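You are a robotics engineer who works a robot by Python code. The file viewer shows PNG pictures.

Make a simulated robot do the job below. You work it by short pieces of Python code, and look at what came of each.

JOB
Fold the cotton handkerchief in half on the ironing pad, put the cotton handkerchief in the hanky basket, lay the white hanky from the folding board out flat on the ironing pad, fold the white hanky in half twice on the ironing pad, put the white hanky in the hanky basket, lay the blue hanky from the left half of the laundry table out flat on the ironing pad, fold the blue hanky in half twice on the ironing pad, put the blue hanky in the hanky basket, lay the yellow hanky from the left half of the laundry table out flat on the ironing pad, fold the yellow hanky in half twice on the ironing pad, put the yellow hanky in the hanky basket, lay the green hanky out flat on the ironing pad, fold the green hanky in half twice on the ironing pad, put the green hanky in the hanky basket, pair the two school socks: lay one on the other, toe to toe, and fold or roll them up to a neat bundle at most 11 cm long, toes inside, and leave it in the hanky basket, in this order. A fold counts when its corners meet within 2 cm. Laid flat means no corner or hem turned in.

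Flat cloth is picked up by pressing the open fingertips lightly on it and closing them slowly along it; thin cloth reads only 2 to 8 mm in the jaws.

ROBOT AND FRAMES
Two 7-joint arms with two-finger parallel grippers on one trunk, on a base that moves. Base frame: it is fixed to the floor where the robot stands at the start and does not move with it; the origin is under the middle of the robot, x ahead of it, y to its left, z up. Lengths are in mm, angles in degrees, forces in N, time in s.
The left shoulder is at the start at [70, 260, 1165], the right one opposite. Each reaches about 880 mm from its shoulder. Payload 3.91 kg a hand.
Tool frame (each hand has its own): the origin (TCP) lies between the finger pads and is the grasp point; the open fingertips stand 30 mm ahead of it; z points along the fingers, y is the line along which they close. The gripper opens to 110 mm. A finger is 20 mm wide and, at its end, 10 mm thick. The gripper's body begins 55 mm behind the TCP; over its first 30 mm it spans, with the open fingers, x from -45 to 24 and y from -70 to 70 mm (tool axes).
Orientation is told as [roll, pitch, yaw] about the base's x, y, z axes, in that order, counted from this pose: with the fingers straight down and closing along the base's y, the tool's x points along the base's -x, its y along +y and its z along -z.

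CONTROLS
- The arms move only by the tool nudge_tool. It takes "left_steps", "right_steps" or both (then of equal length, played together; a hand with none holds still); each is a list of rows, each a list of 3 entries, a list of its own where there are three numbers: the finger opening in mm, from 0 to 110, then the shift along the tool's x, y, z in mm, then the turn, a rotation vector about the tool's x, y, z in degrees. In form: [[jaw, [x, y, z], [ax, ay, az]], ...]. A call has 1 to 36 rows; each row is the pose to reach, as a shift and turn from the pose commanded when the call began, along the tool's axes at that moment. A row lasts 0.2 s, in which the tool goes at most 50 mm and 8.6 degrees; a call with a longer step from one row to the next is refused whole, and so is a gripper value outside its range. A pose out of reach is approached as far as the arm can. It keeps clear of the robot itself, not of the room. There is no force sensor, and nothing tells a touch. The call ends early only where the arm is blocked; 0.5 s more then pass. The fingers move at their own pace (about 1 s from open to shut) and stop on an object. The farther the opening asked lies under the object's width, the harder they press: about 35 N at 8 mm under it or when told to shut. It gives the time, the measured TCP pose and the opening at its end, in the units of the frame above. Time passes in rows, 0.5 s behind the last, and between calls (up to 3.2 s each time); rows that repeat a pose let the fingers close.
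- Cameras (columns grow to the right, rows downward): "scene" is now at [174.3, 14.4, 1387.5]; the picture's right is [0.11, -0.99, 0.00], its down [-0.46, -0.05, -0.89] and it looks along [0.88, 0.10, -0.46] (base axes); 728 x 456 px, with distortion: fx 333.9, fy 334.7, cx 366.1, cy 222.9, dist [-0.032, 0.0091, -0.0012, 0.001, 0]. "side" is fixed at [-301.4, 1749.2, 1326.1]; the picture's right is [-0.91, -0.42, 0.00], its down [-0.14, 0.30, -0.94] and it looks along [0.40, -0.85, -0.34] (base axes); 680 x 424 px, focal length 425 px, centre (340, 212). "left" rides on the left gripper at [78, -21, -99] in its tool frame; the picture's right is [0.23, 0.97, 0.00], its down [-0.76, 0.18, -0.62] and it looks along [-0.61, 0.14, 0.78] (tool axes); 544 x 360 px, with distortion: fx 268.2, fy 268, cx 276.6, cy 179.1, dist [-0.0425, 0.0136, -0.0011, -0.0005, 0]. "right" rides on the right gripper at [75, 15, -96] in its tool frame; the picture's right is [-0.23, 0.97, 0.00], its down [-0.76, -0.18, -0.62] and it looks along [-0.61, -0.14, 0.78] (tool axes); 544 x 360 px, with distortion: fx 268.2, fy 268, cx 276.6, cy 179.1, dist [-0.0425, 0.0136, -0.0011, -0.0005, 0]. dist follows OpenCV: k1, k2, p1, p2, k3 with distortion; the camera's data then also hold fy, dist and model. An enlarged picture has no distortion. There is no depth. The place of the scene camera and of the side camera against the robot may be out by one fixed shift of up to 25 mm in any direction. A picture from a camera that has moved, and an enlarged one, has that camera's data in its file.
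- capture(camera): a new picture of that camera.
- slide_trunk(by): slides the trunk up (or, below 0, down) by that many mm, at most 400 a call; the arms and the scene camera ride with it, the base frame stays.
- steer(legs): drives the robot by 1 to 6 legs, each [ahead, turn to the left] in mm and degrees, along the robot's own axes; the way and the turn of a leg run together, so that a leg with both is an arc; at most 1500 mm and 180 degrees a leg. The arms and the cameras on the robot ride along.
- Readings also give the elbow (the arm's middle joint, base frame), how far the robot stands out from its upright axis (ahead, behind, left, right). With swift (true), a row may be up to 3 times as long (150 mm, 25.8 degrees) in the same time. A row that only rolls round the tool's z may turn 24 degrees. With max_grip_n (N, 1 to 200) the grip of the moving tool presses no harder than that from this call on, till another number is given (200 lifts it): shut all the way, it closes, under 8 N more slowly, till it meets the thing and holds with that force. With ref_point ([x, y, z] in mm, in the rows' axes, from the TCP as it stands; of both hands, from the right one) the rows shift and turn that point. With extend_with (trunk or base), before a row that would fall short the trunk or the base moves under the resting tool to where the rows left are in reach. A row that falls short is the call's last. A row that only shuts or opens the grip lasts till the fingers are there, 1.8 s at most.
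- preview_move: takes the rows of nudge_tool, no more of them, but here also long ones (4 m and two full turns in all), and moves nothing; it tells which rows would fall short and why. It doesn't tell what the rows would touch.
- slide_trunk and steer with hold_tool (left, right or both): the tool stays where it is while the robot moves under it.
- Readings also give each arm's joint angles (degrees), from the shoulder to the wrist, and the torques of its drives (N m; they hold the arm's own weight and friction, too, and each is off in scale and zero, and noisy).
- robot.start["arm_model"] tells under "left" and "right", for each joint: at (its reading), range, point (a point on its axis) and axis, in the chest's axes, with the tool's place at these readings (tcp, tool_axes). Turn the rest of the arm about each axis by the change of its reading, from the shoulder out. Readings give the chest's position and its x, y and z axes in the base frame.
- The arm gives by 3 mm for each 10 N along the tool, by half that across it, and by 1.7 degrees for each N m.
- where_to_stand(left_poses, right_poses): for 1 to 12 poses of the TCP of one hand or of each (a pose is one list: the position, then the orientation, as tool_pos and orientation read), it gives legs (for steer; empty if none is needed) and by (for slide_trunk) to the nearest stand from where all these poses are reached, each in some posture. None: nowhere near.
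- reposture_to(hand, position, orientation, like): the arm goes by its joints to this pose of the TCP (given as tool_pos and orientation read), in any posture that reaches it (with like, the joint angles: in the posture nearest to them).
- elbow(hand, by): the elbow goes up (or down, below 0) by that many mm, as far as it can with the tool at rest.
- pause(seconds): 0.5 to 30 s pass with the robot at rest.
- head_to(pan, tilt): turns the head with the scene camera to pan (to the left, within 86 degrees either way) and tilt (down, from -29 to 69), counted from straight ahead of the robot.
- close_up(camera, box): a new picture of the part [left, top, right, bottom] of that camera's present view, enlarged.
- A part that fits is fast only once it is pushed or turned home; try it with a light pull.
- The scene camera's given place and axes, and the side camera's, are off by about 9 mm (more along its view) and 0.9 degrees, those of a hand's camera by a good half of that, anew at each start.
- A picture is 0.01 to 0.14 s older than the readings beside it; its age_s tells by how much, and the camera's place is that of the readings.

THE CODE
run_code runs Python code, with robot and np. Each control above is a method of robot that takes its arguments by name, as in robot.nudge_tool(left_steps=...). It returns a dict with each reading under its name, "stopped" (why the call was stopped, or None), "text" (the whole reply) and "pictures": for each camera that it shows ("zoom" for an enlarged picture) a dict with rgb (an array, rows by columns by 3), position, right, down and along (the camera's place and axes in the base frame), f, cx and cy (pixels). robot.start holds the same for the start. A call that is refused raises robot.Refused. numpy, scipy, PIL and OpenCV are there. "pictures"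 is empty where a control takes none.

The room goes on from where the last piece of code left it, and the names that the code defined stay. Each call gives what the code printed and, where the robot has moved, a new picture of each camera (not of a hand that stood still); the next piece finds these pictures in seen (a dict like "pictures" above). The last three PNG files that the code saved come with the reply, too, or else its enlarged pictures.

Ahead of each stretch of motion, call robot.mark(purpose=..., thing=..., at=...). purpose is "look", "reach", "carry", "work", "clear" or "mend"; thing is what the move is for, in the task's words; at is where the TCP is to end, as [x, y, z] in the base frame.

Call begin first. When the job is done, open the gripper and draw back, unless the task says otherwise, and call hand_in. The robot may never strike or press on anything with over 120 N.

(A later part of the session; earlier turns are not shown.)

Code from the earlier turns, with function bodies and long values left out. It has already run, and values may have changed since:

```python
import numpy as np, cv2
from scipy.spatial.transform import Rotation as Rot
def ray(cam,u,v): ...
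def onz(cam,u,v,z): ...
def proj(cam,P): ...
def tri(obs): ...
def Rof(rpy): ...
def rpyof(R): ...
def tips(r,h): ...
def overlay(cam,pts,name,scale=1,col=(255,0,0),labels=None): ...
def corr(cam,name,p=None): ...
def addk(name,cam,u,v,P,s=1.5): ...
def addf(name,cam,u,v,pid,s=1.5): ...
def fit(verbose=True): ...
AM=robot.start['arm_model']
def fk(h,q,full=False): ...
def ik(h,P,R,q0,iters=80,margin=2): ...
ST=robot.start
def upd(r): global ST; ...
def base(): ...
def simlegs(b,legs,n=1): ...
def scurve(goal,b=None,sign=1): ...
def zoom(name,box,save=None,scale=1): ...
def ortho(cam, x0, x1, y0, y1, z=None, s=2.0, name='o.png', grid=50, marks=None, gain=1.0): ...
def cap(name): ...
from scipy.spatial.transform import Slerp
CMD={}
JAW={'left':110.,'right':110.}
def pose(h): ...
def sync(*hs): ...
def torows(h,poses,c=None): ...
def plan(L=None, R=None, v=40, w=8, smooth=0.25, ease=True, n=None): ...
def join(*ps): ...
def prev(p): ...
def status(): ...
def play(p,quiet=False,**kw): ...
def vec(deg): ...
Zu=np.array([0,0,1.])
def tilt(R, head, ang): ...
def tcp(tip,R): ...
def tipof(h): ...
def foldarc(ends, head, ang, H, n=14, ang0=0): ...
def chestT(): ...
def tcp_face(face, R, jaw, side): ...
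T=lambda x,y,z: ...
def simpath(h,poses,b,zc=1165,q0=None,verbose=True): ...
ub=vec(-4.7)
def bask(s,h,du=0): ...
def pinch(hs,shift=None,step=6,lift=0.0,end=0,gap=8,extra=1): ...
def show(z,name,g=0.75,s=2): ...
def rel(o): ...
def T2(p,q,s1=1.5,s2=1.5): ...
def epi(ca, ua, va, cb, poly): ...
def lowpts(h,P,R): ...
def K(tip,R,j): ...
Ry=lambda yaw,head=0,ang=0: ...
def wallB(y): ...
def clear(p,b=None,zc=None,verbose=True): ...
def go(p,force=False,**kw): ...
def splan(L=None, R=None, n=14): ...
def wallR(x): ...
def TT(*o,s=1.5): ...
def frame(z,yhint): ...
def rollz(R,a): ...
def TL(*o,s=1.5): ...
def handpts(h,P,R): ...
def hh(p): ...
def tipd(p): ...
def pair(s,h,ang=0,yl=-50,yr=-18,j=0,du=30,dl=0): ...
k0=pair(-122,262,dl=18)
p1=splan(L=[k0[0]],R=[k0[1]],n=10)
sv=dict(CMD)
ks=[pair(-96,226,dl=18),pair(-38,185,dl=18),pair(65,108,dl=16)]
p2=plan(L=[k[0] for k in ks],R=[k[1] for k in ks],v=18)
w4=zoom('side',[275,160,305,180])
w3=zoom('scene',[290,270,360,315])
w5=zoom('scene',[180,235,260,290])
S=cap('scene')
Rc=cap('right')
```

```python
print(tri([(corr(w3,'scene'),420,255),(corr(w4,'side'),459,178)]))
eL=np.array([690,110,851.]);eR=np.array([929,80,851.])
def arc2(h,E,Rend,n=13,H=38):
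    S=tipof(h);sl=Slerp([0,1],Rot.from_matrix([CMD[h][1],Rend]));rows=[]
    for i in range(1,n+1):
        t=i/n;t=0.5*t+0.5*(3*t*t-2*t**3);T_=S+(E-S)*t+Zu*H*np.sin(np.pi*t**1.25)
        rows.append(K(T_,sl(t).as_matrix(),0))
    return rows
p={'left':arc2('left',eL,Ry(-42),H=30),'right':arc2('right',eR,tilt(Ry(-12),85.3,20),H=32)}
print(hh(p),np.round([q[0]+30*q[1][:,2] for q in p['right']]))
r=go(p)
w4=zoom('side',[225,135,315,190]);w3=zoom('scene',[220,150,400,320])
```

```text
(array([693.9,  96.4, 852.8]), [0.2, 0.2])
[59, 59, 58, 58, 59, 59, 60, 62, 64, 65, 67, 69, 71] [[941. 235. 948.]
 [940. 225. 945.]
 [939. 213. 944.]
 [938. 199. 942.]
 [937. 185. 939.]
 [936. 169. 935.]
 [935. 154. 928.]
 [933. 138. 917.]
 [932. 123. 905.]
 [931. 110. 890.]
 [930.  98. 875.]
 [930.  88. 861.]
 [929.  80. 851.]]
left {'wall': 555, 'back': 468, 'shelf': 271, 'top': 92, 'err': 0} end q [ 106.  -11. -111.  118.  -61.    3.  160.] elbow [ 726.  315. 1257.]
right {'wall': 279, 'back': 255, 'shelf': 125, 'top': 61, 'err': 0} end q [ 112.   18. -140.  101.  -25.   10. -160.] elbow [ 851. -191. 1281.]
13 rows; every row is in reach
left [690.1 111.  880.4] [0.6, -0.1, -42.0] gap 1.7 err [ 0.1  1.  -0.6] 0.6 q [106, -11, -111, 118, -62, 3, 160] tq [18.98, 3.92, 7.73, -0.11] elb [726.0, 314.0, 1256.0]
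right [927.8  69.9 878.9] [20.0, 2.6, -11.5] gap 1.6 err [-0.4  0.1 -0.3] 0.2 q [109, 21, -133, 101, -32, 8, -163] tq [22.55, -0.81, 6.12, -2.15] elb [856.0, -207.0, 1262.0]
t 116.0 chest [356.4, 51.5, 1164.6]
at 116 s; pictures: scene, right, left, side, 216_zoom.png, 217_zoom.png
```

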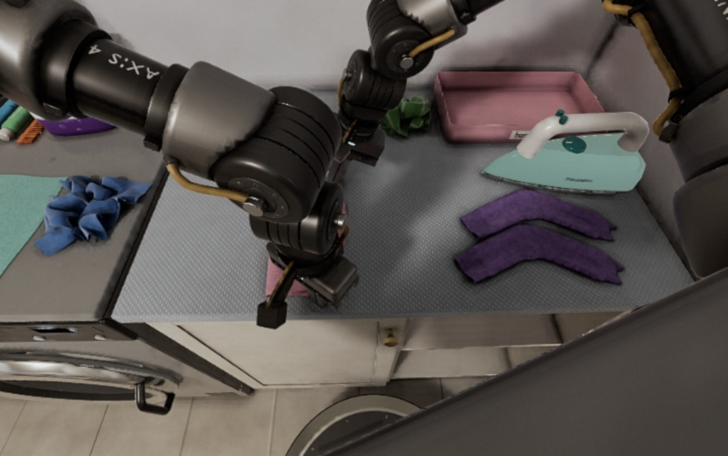

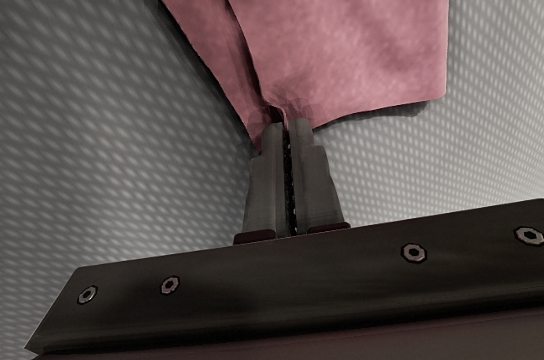

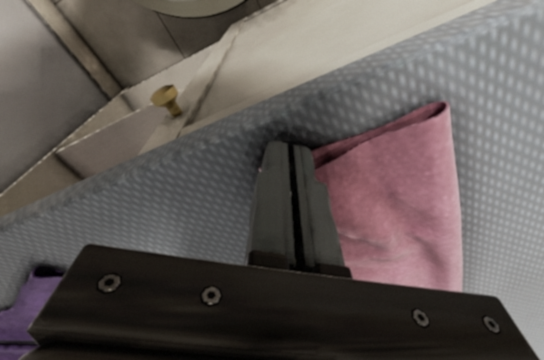

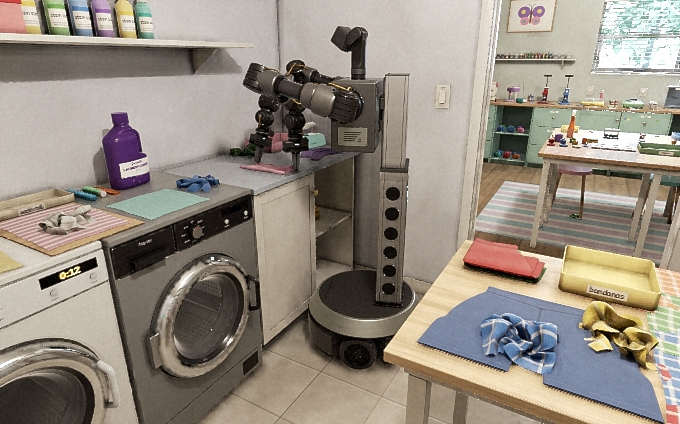

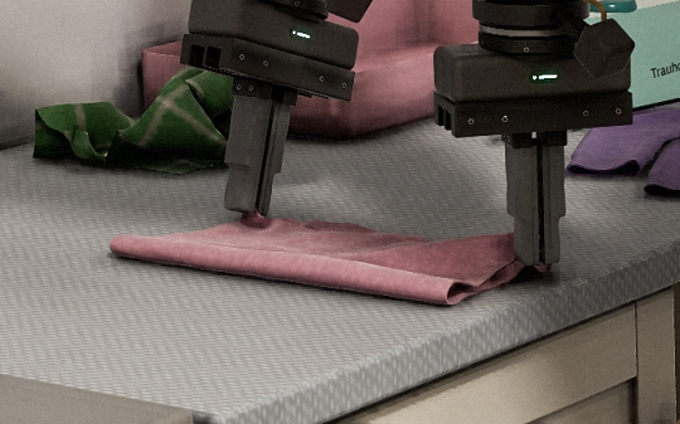

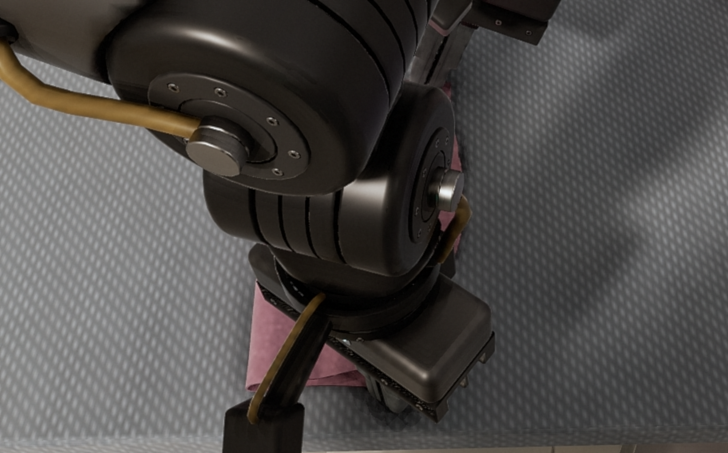

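```python
RL_,RR_=CMD['left'][1],CMD['right'][1]
p1={'left':[K(eL+[0,0,2],RL_,14),K(eL+[0,-1,5],RL_,28),K(eL+[-2,-3,14],RL_,28)],'right':[K(eR+[0,-2,2],RR_,14),K(eR+[0,-6,6],RR_,28),K(eR+[0,-12,14],RR_,28)]}
sv=dict(CMD),dict(JAW)
for h in p1: CMD[h]=p1[h][-1][:2];JAW[h]=28
p2=plan(L=[K(eL+[0,0,70],RL_,28),K([735,330,990],Ry(-80),28)],R=[K(eR+[-5,-25,70],Ry(-25),28),K([850,-60,1000],Ry(-80),28)])
CMD.update(sv[0]);JAW.update(sv[1])
robot.mark(purpose='clear',thing='cotton handkerchief',at=[735,330,1020])
p=join(p1,p2);print(min(hh(p)));r=go(p)
w4=zoom('side',[235,140,315,190]);w3=zoom('scene',[220,160,400,320]);show(w3,'a.png',0.8,1.5);show(w4,'b.png',0.8,1.2)
```

```text
64
left {'wall': 552, 'back': 449, 'shelf': 270, 'top': 94, 'err': 0} end q [ 124.   25. -113.  123.  -67.   22.   92.] elbow [ 614.  528. 1354.]
right {'wall': 189, 'back': 252, 'shelf': 129, 'top': 63, 'err': 0} end q [ 133.   30. -126.  122.  -61.   24.  -88.] elbow [ 786. -279. 1382.]
14 rows; every row is in reach
left [ 734.9  330.9 1021. ] [0.2, 0.1, -80.1] gap 27.7 err [-0.1  0.9  1. ] 0.2 q [124, 25, -113, 124, -67, 22, 92] tq [19.91, -1.2, 6.49, -1.37] elb [613.0, 529.0, 1356.0]
right [ 849.4  -60.  1030.1] [-0.1, 0.1, -79.9] gap 27.6 err [-0.6  0.   0.1] 0.2 q [130, 32, -122, 122, -65, 24, -89] tq [17.09, -3.92, 5.49, -3.92] elb [793.0, -286.0, 1369.0]
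t 119.6 chest [356.3, 51.6, 1165.0]
at 120 s; pictures: scene, right, left, side, a.png, b.png
```

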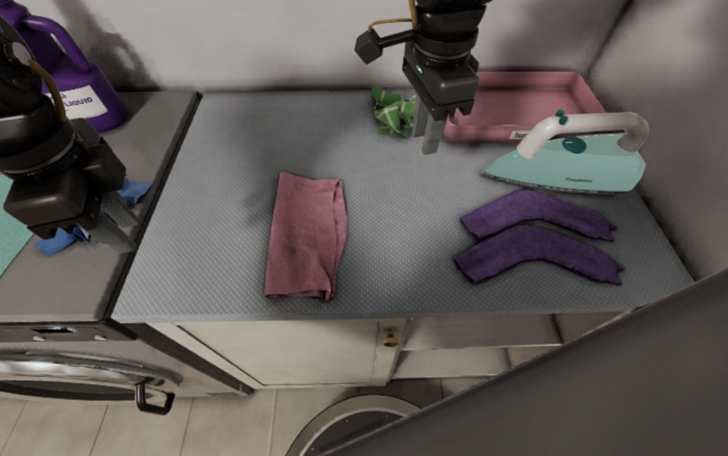

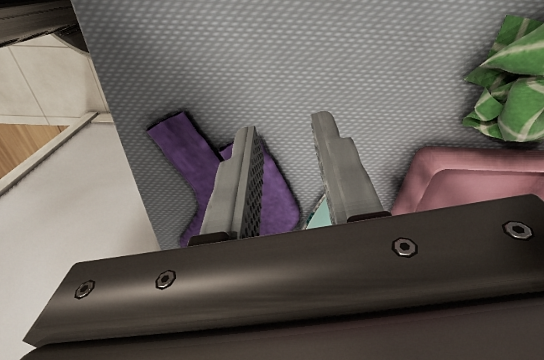

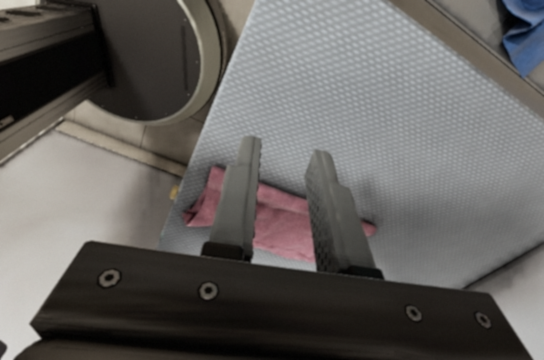

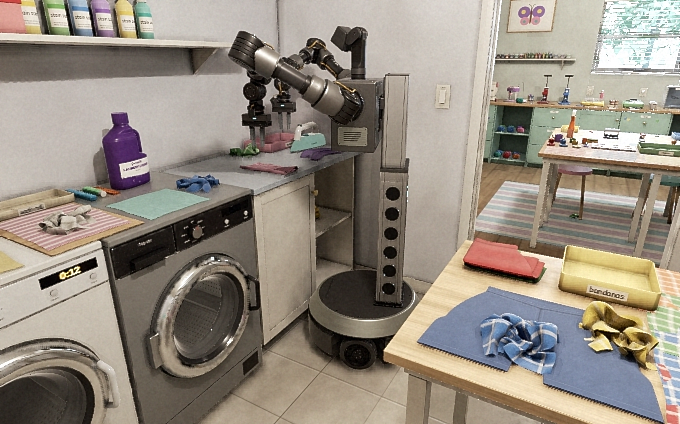

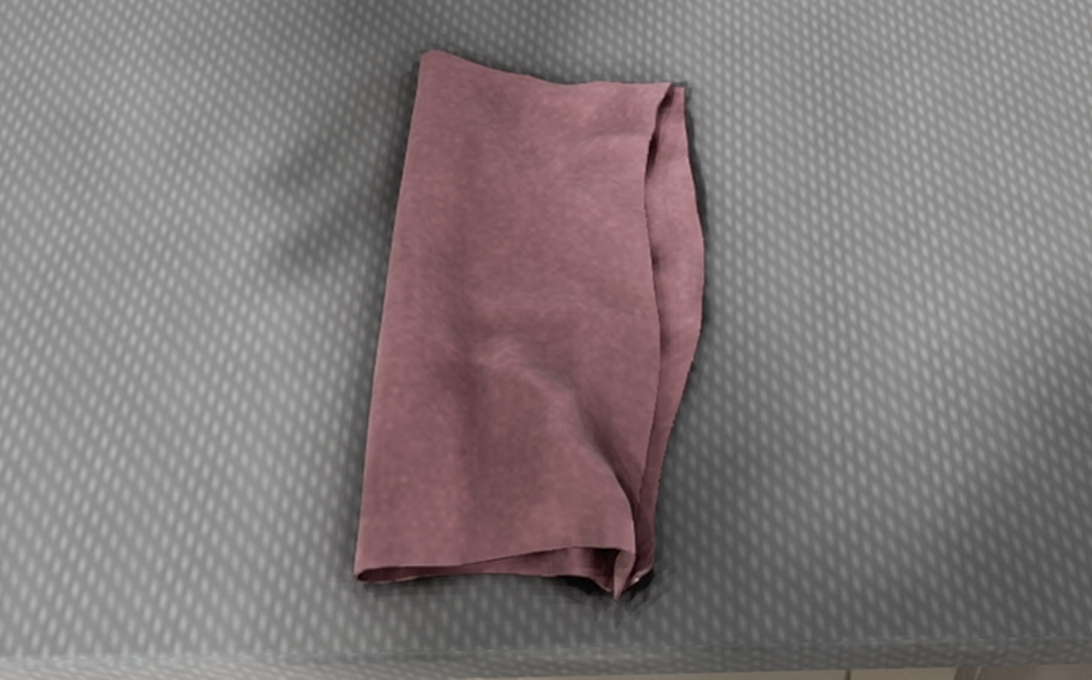

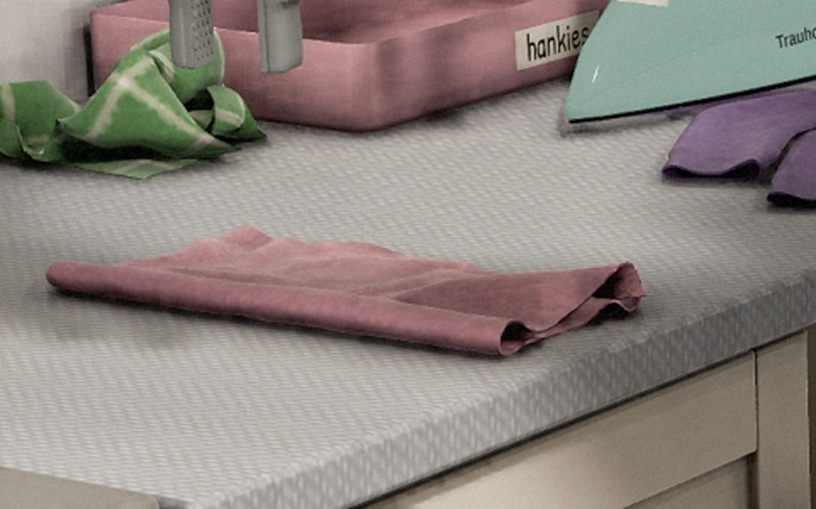

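```python
a,b=corr(w3,'scene'),corr(w4,'side')
def T3(p,q,s1=1.5,s2=1.2): return tri([(a,p[0]/s1,p[1]/s1),(b,q[0]/s2,q[1]/s2)])
print('near top corner',T3((617,600),(646,297)),'far top',T3((669,83),(248,224)),'far bottom',onz(a,685/1.5,87/1.5,842),'crease near',T3((356,575),(502,340)),'crease far',T3((428,52),(48,272)))
print('near edge top',onz(a,490/1.5,558/1.5,853),'bottom',onz(a,490/1.5,574/1.5,842))
tipG=np.array([670,155,838.])
for D,turn in((150,0),(200,0),(200,12),(240,0),(240,15)):
    bb=simlegs(base(),[[-D,turn]])[-1]
    for ang in(70,85):
        Rt_=Ry(-94.7,-4.7,ang);P0=np.array([bb[0],bb[1],0])+Rot.from_euler('z',bb[2],degrees=True).apply([420,0,950])
        sv=dict(CMD);CMD['right']=(P0,Ry(-94.7+turn))
        p=plan(R=[K(tipG-40*ub+Zu*25,Ry(-94.7,-4.7,ang-15),40),K(tipG-30*ub-Zu*10,Rt_,40),K(tipG,Rt_,40)],v=20,w=5);CMD.update(sv)
        print(D,turn,bb.round(),ang,end=' ');clear(p,b=bb)
```

```text
near top corner (array([685.4, 103.3, 849.2]), [0.8, 0.8]) far top (array([928.1,  68.8, 852.7]), [1.0, 1.0]) far bottom [935.99860263  61.91158871 842.        ] crease near (array([704.7, 196.1, 849.1]), [1.2, 1.2]) crease far (array([962.7, 179.1, 849.5]), [0.6, 0.6])
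near edge top [705.52838888 148.16006525 853.        ] bottom [704.22752981 149.93965013 842.        ]
150 0 [211.  14.  15.] 70 right {'wall': 300, 'back': 499, 'shelf': 286, 'top': 160, 'err': 110} end q [  99.  -23. -129.  106.  -84.  -37.  -29.] elbow [ 630.   28. 1198.]
150 0 [211.  14.  15.] 85 right {'wall': 300, 'back': 499, 'shelf': 286, 'top': 161, 'err': 151} end q [  94.  -23. -133.  102.  -84.  -49.  -33.] elbow [ 632.   27. 1170.]
200 0 [163.   1.  15.] 70 right {'wall': 284, 'back': 546, 'shelf': 334, 'top': 408, 'err': 88} end q [  96.  -23. -131.   96.  -84.  -41.  -36.] elbow [ 583.   15. 1179.]
200 0 [163.   1.  15.] 85 right {'wall': 284, 'back': 546, 'shelf': 334, 'top': 409, 'err': 126} end q [  89.  -23. -135.   89.  -84.  -56.  -41.] elbow [ 583.   14. 1136.]
200 12 [170. -19.  27.] 70 right {'wall': 330, 'back': 534, 'shelf': 321, 'top': 408, 'err': 83} end q [ 101.  -23. -139.  103.  -84.  -27.  -19.] elbow [ 578.   80. 1207.]
200 12 [170. -19.  27.] 85 right {'wall': 330, 'back': 534, 'shelf': 321, 'top': 409, 'err': 129} end q [  98.  -23. -143.  101.  -84.  -33.  -20.] elbow [ 581.   79. 1191.]
240 0 [124.  -9.  15.] 70 right {'wall': 270, 'back': 584, 'shelf': 371, 'top': 999, 'err': 70} end q [  92.  -23. -131.   87.  -84.  -45.  -42.] elbow [ 545.    5. 1159.]
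240 0 [124.  -9.  15.] 85 right {'wall': 270, 'back': 584, 'shelf': 372, 'top': 999, 'err': 103} end q [  67.   -7. -117.   85.   -7. -115. -141.] elbow [ 563.  -85. 1005.]
240 15 [135. -39.  30.] 70 right {'wall': 324, 'back': 569, 'shelf': 356, 'top': 409, 'err': 65} end q [  99.  -23. -143.   97.  -84.  -26.  -20.] elbow [ 540.   81. 1196.]
240 15 [135. -39.  30.] 85 right {'wall': 325, 'back': 569, 'shelf': 356, 'top': 409, 'err': 110} end q [  97.  -23. -147.   94.  -84.  -32.  -21.] elbow [ 542.   80. 1179.]
at 120 s; pictures: none, as the robot has not moved
```

```python
def feas(h,keys,bb,zc=1165,q0=None,n=8):
    A=Rot.from_euler('z',bb[2],degrees=True).as_matrix();c=np.array([bb[0],bb[1],zc])
    q=np.array(ST[h+'_joint angles'] if q0 is None else q0,float);P0,R0_=fk(h,q);worst=0;wall=999;jump=0;top=999
    for P,R,*_ in keys:
        P1,R1=A.T@(np.array(P)-c),A.T@R;sl=Slerp([0,1],Rot.from_matrix([R0_,R1]))
        for t in np.linspace(0,1,n+1)[1:]:
            q2,e=ik(h,P0+(P1-P0)*t,sl(t).as_matrix(),q,iters=25);jump=max(jump,np.abs(q2-q).max());q=q2;worst=max(worst,e)
            el=c+A@fk(h,q,True)[2][3];wall=min(wall,el[1]-72-wallR(el[0]))
        P0,R0_=P1,R1
    return worst,wall,jump,q,el
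res=[]
for ty in(155,60,-20):
  for bb in([163,1,15],[100,-15,15],[160,60,0],[160,150,0],[160,150,-20],[160,240,0],[160,240,-20],[230,240,-20],[60,100,10]):
    for ang in(62,78):
        tg=np.array([664+0.086*ty-3,ty,838.])
        w,wl,jp,q,el=feas('right',[K(tg-40*ub+Zu*35,Ry(-94.7,-4.7,ang-20),40),K(tg-25*ub-Zu*12,Ry(-94.7,-4.7,ang),40),K(tg,Ry(-94.7,-4.7,ang),40)],bb)
        if w<3: print(ty,bb,ang,'wall',round(wl),'jump',round(jp),q.round(),el.round())
```

```text
-20 [160, 240, -20] 62 wall 151 jump 41 [  98.   -3. -142.  119.  -62.  -76.  -65.] [ 504. -119. 1192.]
at 120 s; pictures: none, as the robot has not moved
```

```python
rng=np.random.default_rng(0)
def sols(h,P,R,bb,zc=1165,N=25):
    A=Rot.from_euler('z',bb[2],degrees=True).as_matrix();c=np.array([bb[0],bb[1],zc]);rg=np.array(AM[h]['range']);out=[]
    for i in range(N):
        q,e=ik(h,A.T@(P-c),A.T@R,rng.uniform(rg[:,0],rg[:,1])*0.8+0.2*rg.mean(1),iters=60,margin=6)
        if e<1 and all(np.abs(q-o[0]).max()>22 for o in out): out.append((q,c+A@fk(h,q,True)[2][3]))
    return out
tg=np.array([674,155,838.])
for bb in([163,1,15],[200,200,0],[356,52,15]):
  for zc in(1165,1350):
    P,R_,_=K(tg,Ry(-94.7,-4.7,72),0);print(bb,zc)
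    for q,el in sols('right',P,R_,bb,zc): print('   ',q.round(),el.round())
```

```text
[163, 1, 15] 1165
[163, 1, 15] 1350
    [  48.  -17. -115.   52.  -51.  -97.  -96.] [ 509.  -33. 1105.]
    [  48.  -13. -133.   57.   35.  -98. -166.] [ 514.  -60. 1090.]
[200, 200, 0] 1165
    [ -8. -14. -51. 119.  65. -23.  51.] [237.  54. 804.]
[200, 200, 0] 1350
    [  49.   -2. -120.   82.  -61. -109.  -85.] [ 544.  -23. 1090.]
    [  58.   -4. -141.   88.  -10. -105. -118.] [ 575.  -15. 1128.]
    [-12. -12. -37.  86.  42.  -1.  82.] [216.  35. 986.]
    [  8.   2. -77.  78.  76. -24. 104.] [328. -42. 975.]
[356, 52, 15] 1165
[356, 52, 15] 1350
at 120 s; pictures: none, as the robot has not moved
```

```python
for ty in(155,80):
  for bb in([163,1,15],[100,-15,15],[160,60,-5],[250,150,-30],[160,150,-20],[356,52,-30]):
   for zc in(1165,1300):
    for hd in(20,40):
      for ang in(62,):
        tg=np.array([664+0.086*ty-6,ty,838.]);R_=Ry(hd-90,hd,ang)
        w,wl,jp,q,el=feas('right',[K(tg-40*vec(hd)+Zu*35,Ry(hd-90,hd,ang-20),40),K(tg-25*vec(hd)-Zu*12,R_,40),K(tg,R_,40)],bb,zc=zc,n=10)
        if w<3: print(ty,bb,zc,hd,ang,'wall',round(wl),'jump',round(jp),q.round(),el.round())
```

```text
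155 [163, 1, 15] 1165 40 62 wall 135 jump 7 [ 102.  -16. -145.  117.  -48.  -73.  -72.] [ 611.  -23. 1214.]
155 [100, -15, 15] 1165 20 62 wall 121 jump 6 [  96.  -19. -136.   98.  -74.  -57.  -53.] [ 537.  -20. 1180.]
155 [100, -15, 15] 1165 40 62 wall 115 jump 9 [  96.    3. -139.  108.   -6.  -64. -130.] [ 601. -151. 1182.]
155 [100, -15, 15] 1300 20 62 wall 124 jump 8 [  78.  -18. -145.   79.  -52.  -64.  -74.] [ 529.  -30. 1201.]
155 [100, -15, 15] 1300 40 62 wall 118 jump 10 [  72.    6. -140.   88.   25.  -58. -166.] [ 580. -176. 1160.]
155 [160, 60, -5] 1165 40 62 wall 54 jump 11 [  90.   -3. -134.  109.    9.  -60. -157.] [ 586. -199. 1141.]
155 [160, 60, -5] 1300 20 62 wall 60 jump 9 [  75.  -21. -143.   86.  -25.  -72. -109.] [ 548.  -81. 1188.]
155 [160, 150, -20] 1165 20 62 wall 71 jump 7 [  98.  -21. -135.  106.  -25.  -65. -110.] [ 514.  -90. 1189.]
155 [160, 150, -20] 1165 40 62 wall 67 jump 12 [  92.   -6. -139.  105.   18.  -44. -164.] [ 510. -189. 1158.]
80 [163, 1, 15] 1165 40 62 wall 127 jump 63 [  96.   -3. -142.  127.  -60.  -84.  -70.] [ 651.  -95. 1182.]
80 [100, -15, 15] 1300 20 62 wall 116 jump 9 [  78.  -10. -145.   92.  -58.  -74.  -67.] [ 558.  -76. 1199.]
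80 [160, 150, -20] 1165 20 62 wall 66 jump 18 [  89.    0. -134.  114.   11.  -67. -158.] [ 499. -228. 1135.]
at 120 s; pictures: none, as the robot has not moved
```

```python
c0=np.array([704,149,0.])+118*vec(-5.9);c1=np.array([655,150,0.])+118*vec(12)
R0s,R1s=Ry(-95.9),Ry(-78)
p1=plan(R=[K(c0+[0,-10,910],R0s,108),K(c0+Zu*858,R0s,108)])
p1['right']+=[K(c0+Zu*z,R0s,108) for z in(848,842)]
sv=dict(CMD),dict(JAW);CMD['right']=p1['right'][-1][:2];JAW['right']=108
p2=splan(R=[K(c1+Zu*842,R1s,108)],n=8)
CMD['right']=p2['right'][-1][:2]
p3=plan(R=[K(c1+Zu*870,R1s,108),K([800,60,960],Ry(-70,20,12),50)],v=35)
CMD.update(sv[0]);JAW.update(sv[1])
robot.mark(purpose='work',thing='slide the cotton handkerchief to the edge of the pad',at=[770,175,872])
p=join(p1,p2,p3);print(min(hh(p)));r=go(p)
w4=zoom('side',[235,140,315,190]);w3=zoom('scene',[190,170,390,340]);show(w3,'a.png',0.8,1.5);show(w4,'b.png',0.8,1.2)
```

```text
33
right {'wall': 203, 'back': 307, 'shelf': 123, 'top': 83, 'err': 0} end q [ 125.   12. -115.  130.  -60.    4.  -71.] elbow [ 809. -154. 1368.]
25 rows; every row is in reach
left [ 735.2  330.9 1020.6] [0.2, 0.1, -80.0] gap 27.7 err [0.2 0.9 0.6] 0.2 q [124, 25, -113, 124, -67, 22, 92] tq [20.1, -1.22, 6.47, -2.32] elb [613.0, 528.0, 1354.9]
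right [794.   57.8 989.8] [12.1, 0.2, -69.8] gap 52.2 err [-0.1 -0.1  0.5] 0.3 q [124, 13, -115, 130, -60, 4, -71] tq [17.51, 0.02, 5.14, -2.76] elb [810.0, -155.0, 1367.0]
t 125.0 chest [356.4, 51.9, 1164.8]
at 125 s; pictures: scene, right, side, a.png, b.png
```

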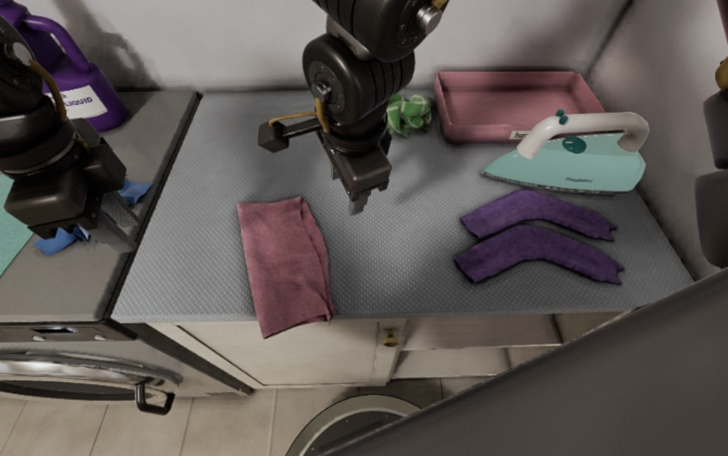

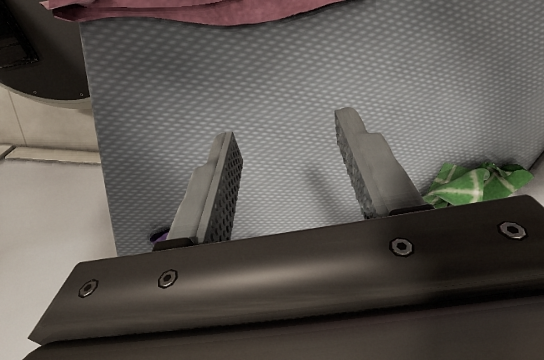

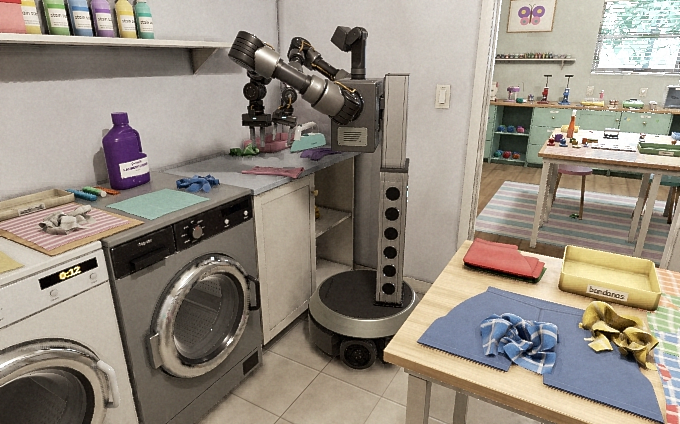

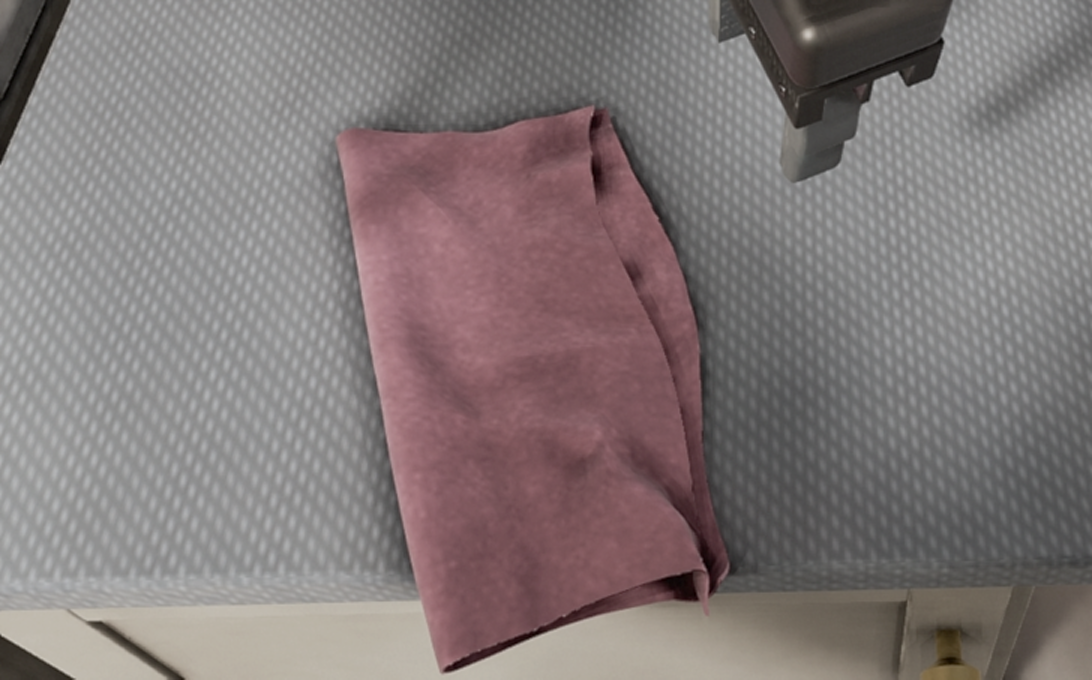

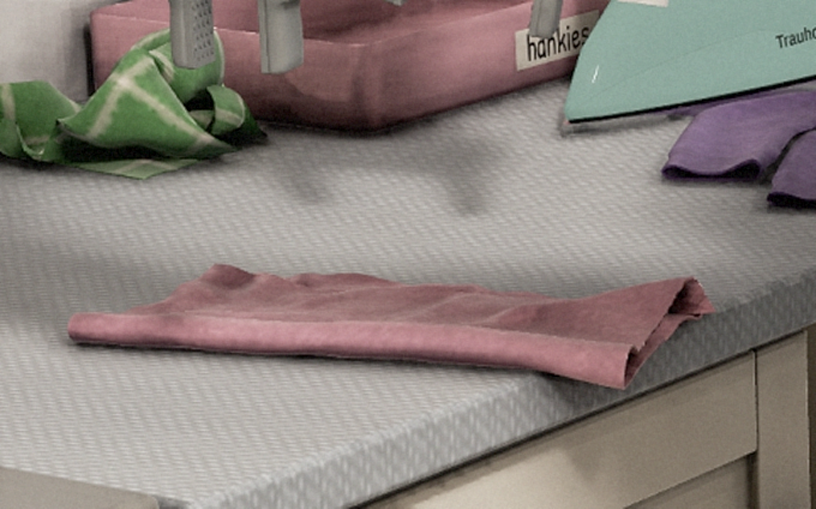

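```python
a,b=corr(w3,'scene'),corr(w4,'side')
cc=T3((443,668),(626,387));oc=T3((706,616),(713,313));print(cc,oc)
print('top edge mid',epi(a,575/1.5,610/1.5,b,np.array([(630,347),(665,315),(680,290),(695,280)])/1.2),'bottom edge mid',epi(a,575/1.5,622/1.5,b,np.array([(626,387),(660,345),(690,318),(705,315)])/1.2))
robot.mark(purpose='reach',thing='cotton handkerchief',at=[648,140,855])
r=upd(robot.steer(legs=[[-265,0]]));sync();print(base());status()
hd=27;Rg=Ry(hd-90,hd,66)
E=np.array([656,152,845.])
p=plan(R=[K(E-45*vec(hd)+Zu*45,Ry(hd-90,hd,45),44),K(E-28*vec(hd)+Zu*4,Rg,44)],v=35,w=7)
print(min(hh(p)));clear(p);r=prev(p)
```

```text
(array([643.5, 197.1, 835.4]), [2.8, 2.8]) (array([651.5, 101. , 844.6]), [0.3, 0.3])
top edge mid (array([659.1, 149. , 845.1]), np.float64(0.1)) bottom edge mid (array([659.9, 151.5, 829.6]), np.float64(0.3))
[ 92.8        -17.5         14.82142973]
left [ 471.   262.6 1021.2] [0.3, 0.1, -79.9] gap 27.7 err [0. 0. 0.] 0.0 q [124, 25, -113, 124, -67, 22, 92] tq [20.2, -1.01, 6.46, -2.45] elb [349.0, 460.0, 1355.0]
right [530.2 -10.2 989.9] [12.0, 0.0, -69.6] gap 50.3 err [0. 0. 0.] 0.0 q [124, 12, -115, 130, -60, 4, -71] tq [17.71, 0.92, 4.92, -2.81] elb [548.0, -222.0, 1367.0]
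t 127.3 chest [92.8, -17.5, 1164.9]
59
right {'wall': 215, 'back': 602, 'shelf': 394, 'top': 999, 'err': 2} end q [  97.  -23. -141.  107.  -84.  -64.  -37.] elbow [ 516.   -5. 1181.]
9 rows; every row is in reach
at 127 s; pictures: scene, right, left, side
```

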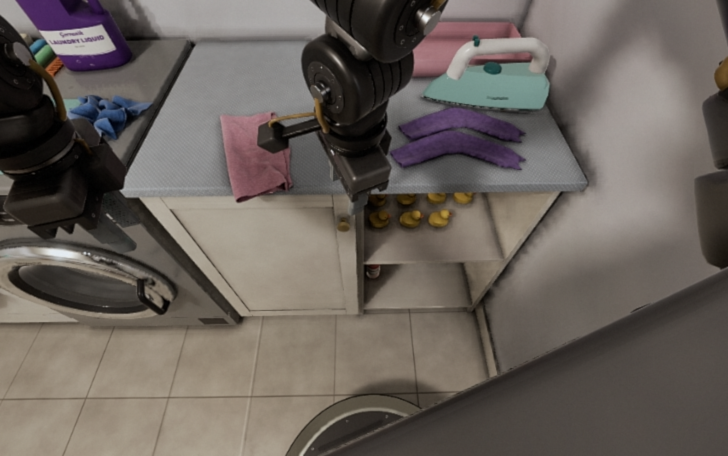

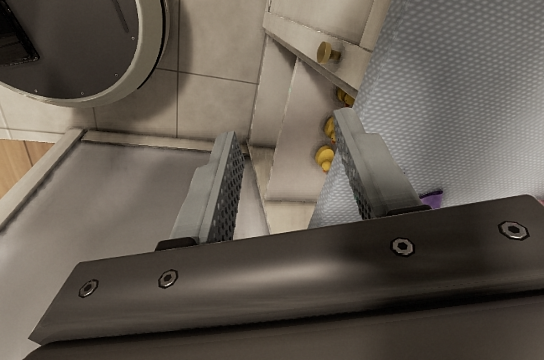

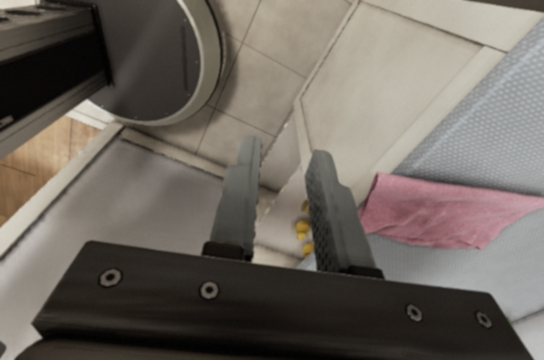

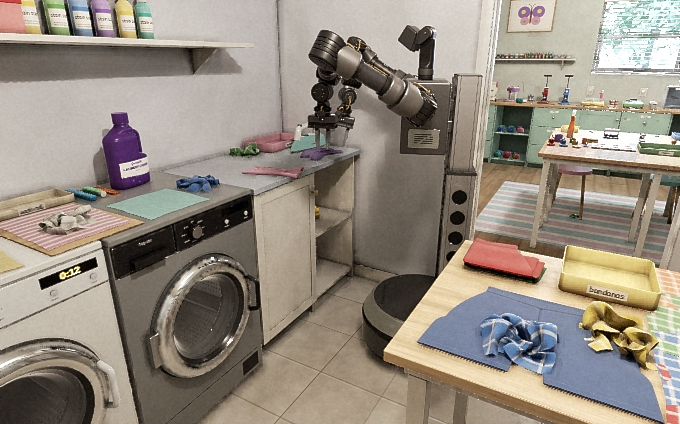

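```python
hd=32;Rg=Ry(hd-90,hd,66);dr=vec(hd);print(Rg[:,1])
def KF(face,R,j,side): return (tcp_face(face,R,j,side),R,j)
F0=np.array([668,154,817.])
p=plan(R=[K(F0-55*dr+Zu*70,Ry(hd-90,hd,45),44),KF(F0-28*dr+Zu*3,Rg,44,-1)],v=35,w=7)
print(min(hh(p)));r=go(p)
w4=zoom('side',[275,150,335,190]);w2=zoom('right',[150,40,430,230])
```

```text
[0.34493224 0.21553758 0.91354546]
74
right {'wall': 212, 'back': 592, 'shelf': 388, 'top': 999, 'err': 0} end q [  96.   -9. -137.  107.  -54.  -73.  -78.] elbow [ 564.  -78. 1178.]
10 rows; every row is in reach
left [ 472.2  262.7 1020.7] [0.2, 0.1, -79.9] gap 27.7 err [ 1.2  0.1 -0.5] 0.1 q [124, 25, -113, 124, -67, 22, 92] tq [19.86, -0.49, 7.19, -1.92] elb [349.0, 460.0, 1355.0]
right [629.7 129.4 851.3] [65.8, 0.0, -58.2] gap 44.3 err [ 1.1  0.  -1. ] 0.3 q [93, -5, -132, 107, -51, -74, -86] tq [20.73, 0.34, 5.31, -0.36] elb [577.0, -100.0, 1165.0]
t 129.8 chest [94.2, -17.4, 1164.6]
at 130 s; pictures: scene, right, side, 234_zoom.png, 235_zoom.png
```

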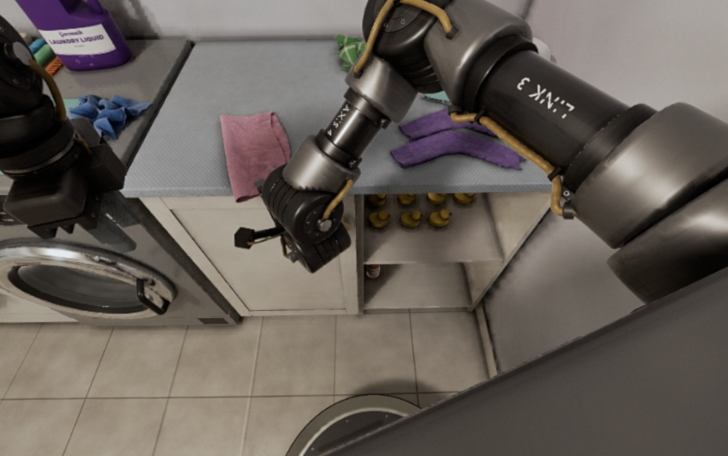

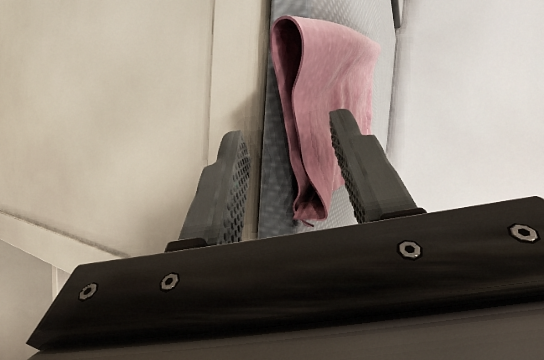

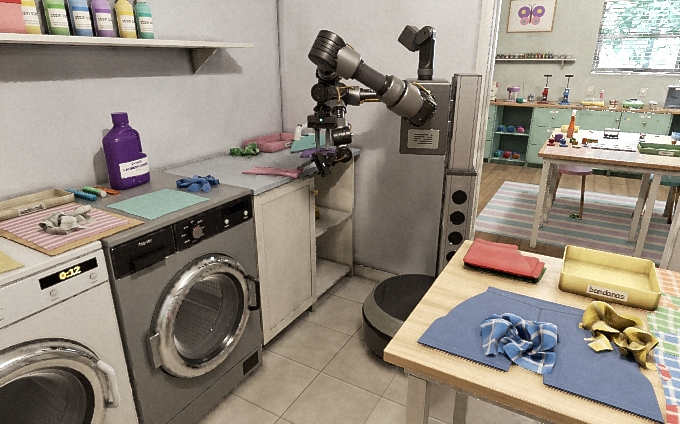

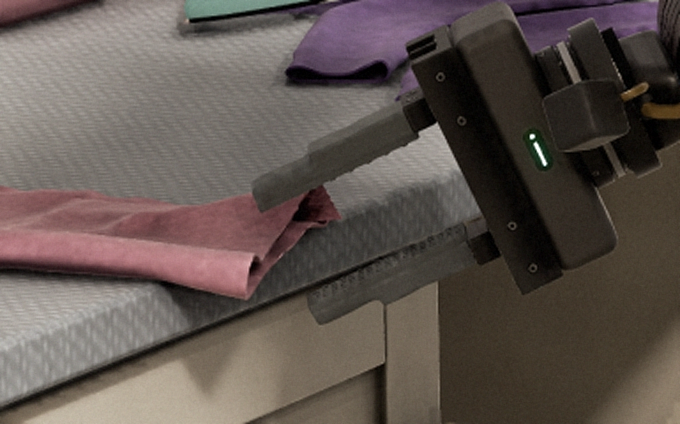

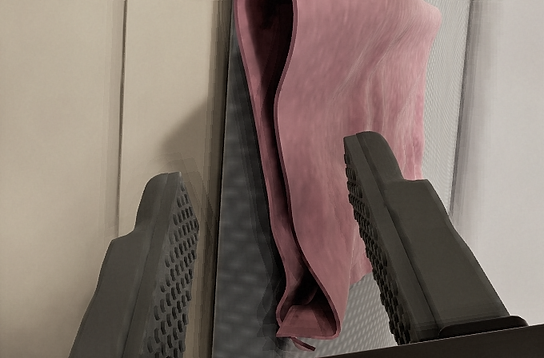

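```python
c=corr(w2,'right')
for q in((258,140),(268,200),(280,260)):
    o,d=ray(c,*q);print((o+d*(659.5-o[0])/d[0]).round(1))
print('corners',tri([(c,276,336),(corr(w4,'side'),342,220)]))
F1=np.array([668,154,822.])
p={'right':[KF(F,Rg,44,-1) for F in(F0-16*dr+Zu*3,F1-5*dr-Zu*1,F1,F1+Zu*9,F1+Zu*18+dr*1,F1+Zu*27+dr*3,F1+Zu*29+dr*9,F1+Zu*29+dr*15)]}
r=go(p)
w4=zoom('side',[275,150,335,190]);w2=zoom('right',[150,40,430,230])
```

```text
[659.5 156.6 832.9]
[659.5 139.1 836.7]
[659.5 121.4 841.2]
corners (array([649.9, 101. , 844.7]), [0.0, 0.0])
right {'wall': 274, 'back': 574, 'shelf': 405, 'top': 126, 'err': 0} end q [ 102.   -9. -138.  103.  -39.  -65.  -90.] elbow [ 564.  -83. 1218.]
8 rows; every row is in reach
left [ 469.6  261.6 1022. ] [0.4, 0.1, -79.9] gap 27.7 err [-1.4 -1.   0.8] 0.1 q [125, 25, -113, 123, -67, 22, 92] tq [19.03, -0.43, 7.3, -2.21] elb [349.0, 460.0, 1355.0]
right [655.  147.7 881. ] [63.7, 0.3, -57.9] gap 46.4 err [-10.1  -4.5  -2.3] 2.3 q [98, -3, -131, 105, -41, -65, -98] tq [30.82, 5.89, 7.19, -11.78] elb [581.0, -115.0, 1196.0]
t 131.9 chest [91.0, -18.4, 1163.9]
at 132 s; pictures: scene, right, side, 239_zoom.png, 240_zoom.png
```

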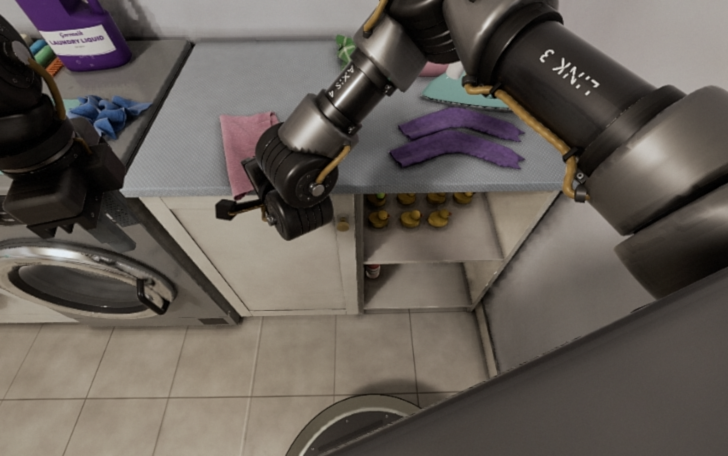

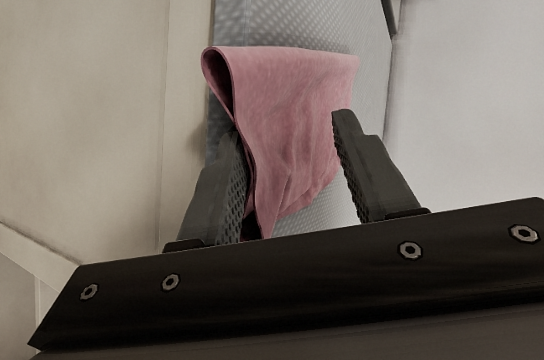

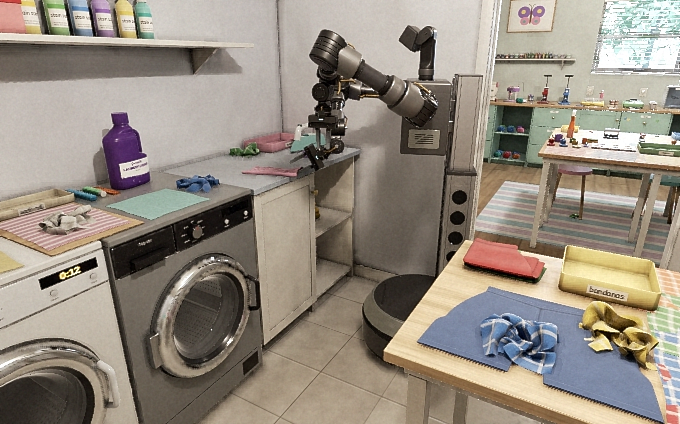

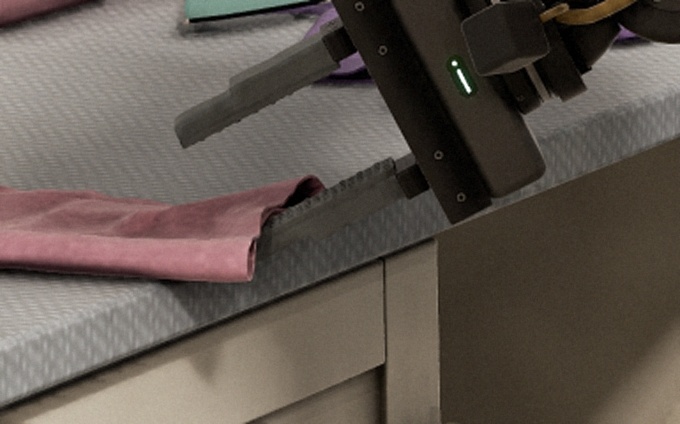

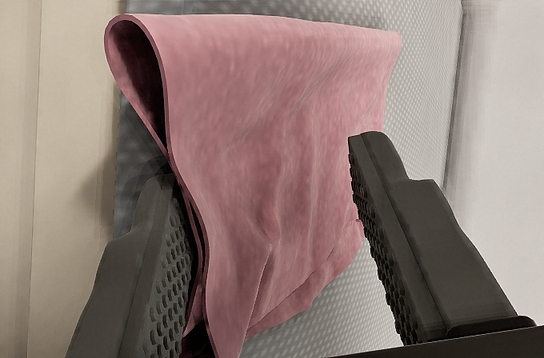

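```python
F2=np.array([667,154.5,849.])
p={'right':[KF(F,Rg,44,-1) for F in(F2,F2+Zu*6,F2+Zu*7+dr*6,F2+Zu*7+dr*13)]}
r=play(p)
w2=zoom('right',[150,40,430,230])
```

```text
left [ 471.9  262.7 1020.8] [0.2, 0.1, -79.9] gap 27.7 err [ 0.9  0.1 -0.4] 0.1 q [125, 25, -113, 123, -67, 22, 92] tq [19.96, -1.33, 7.37, -1.85] elb [349.0, 460.0, 1355.0]
right [663.2 152.  888.4] [65.9, 0.0, -58.0] gap 44.3 err [0.8 0.4 0.1] 0.1 q [98, -3, -131, 104, -40, -67, -99] tq [21.9, 0.12, 5.32, -1.77] elb [580.0, -112.0, 1200.0]
t 133.2 chest [93.8, -17.3, 1163.9]
at 133 s; pictures: scene, right, side, 243_zoom.png
```

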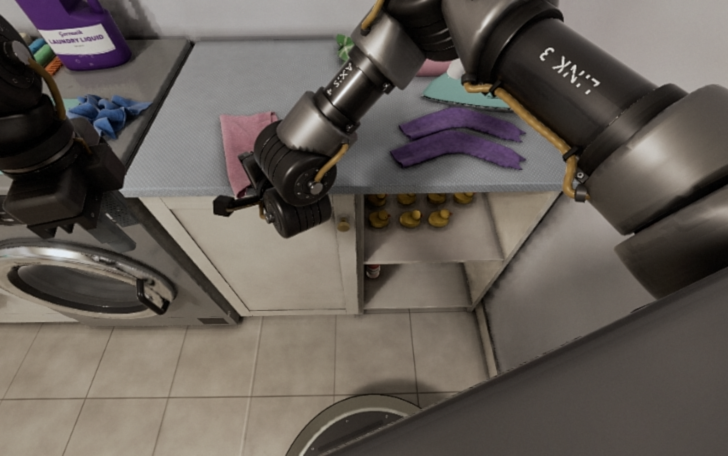

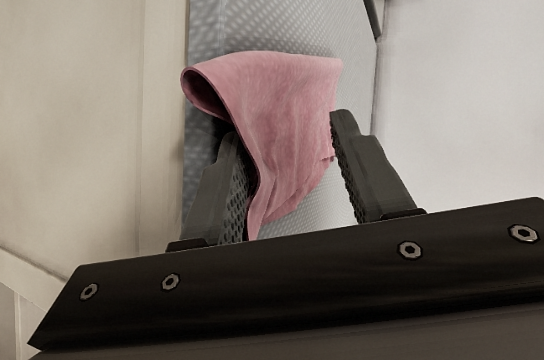

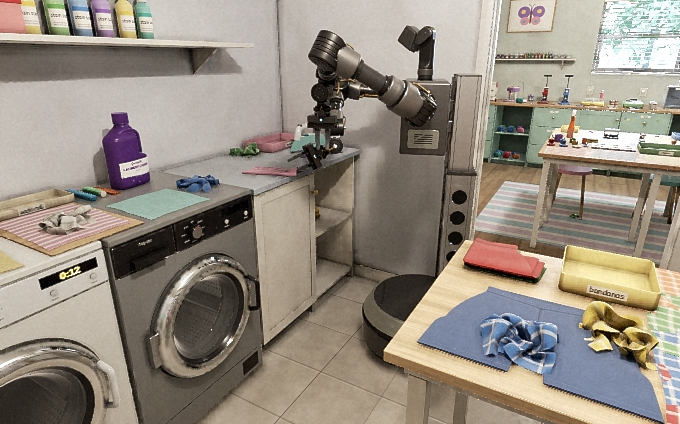

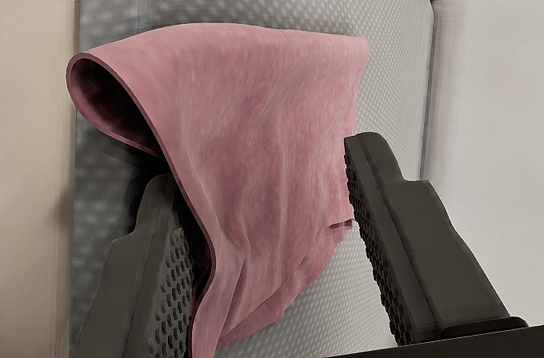

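```python
F3=F2+Zu*8+dr*15
p={'right':[(tcp_face(F3,Rg,max(j,3),-1),Rg,j) for j in(36,26,16,8,0,0)]}
r=play(p,max_grip_n=30)
w2=zoom('right',[190,70,390,205]);w4=zoom('side',[275,150,335,190])
```

```text
left [ 472.1  263.  1020.6] [0.2, 0.1, -79.9] gap 27.7 err [ 1.1  0.4 -0.6] 0.1 q [125, 25, -113, 123, -67, 22, 92] tq [19.93, -0.88, 7.16, -2.41] elb [349.0, 460.0, 1355.0]
right [658.1 148.8 869.8] [65.9, 0.0, -58.0] gap 2.5 err [ 1.1  0.6 -0.8] 0.1 q [97, -4, -134, 104, -38, -68, -99] tq [21.31, 0.01, 5.41, -1.57] elb [579.0, -107.0, 1188.0]
t 134.6 chest [94.1, -17.0, 1163.9]
at 135 s; pictures: scene, right, side, 246_zoom.png, 247_zoom.png
```

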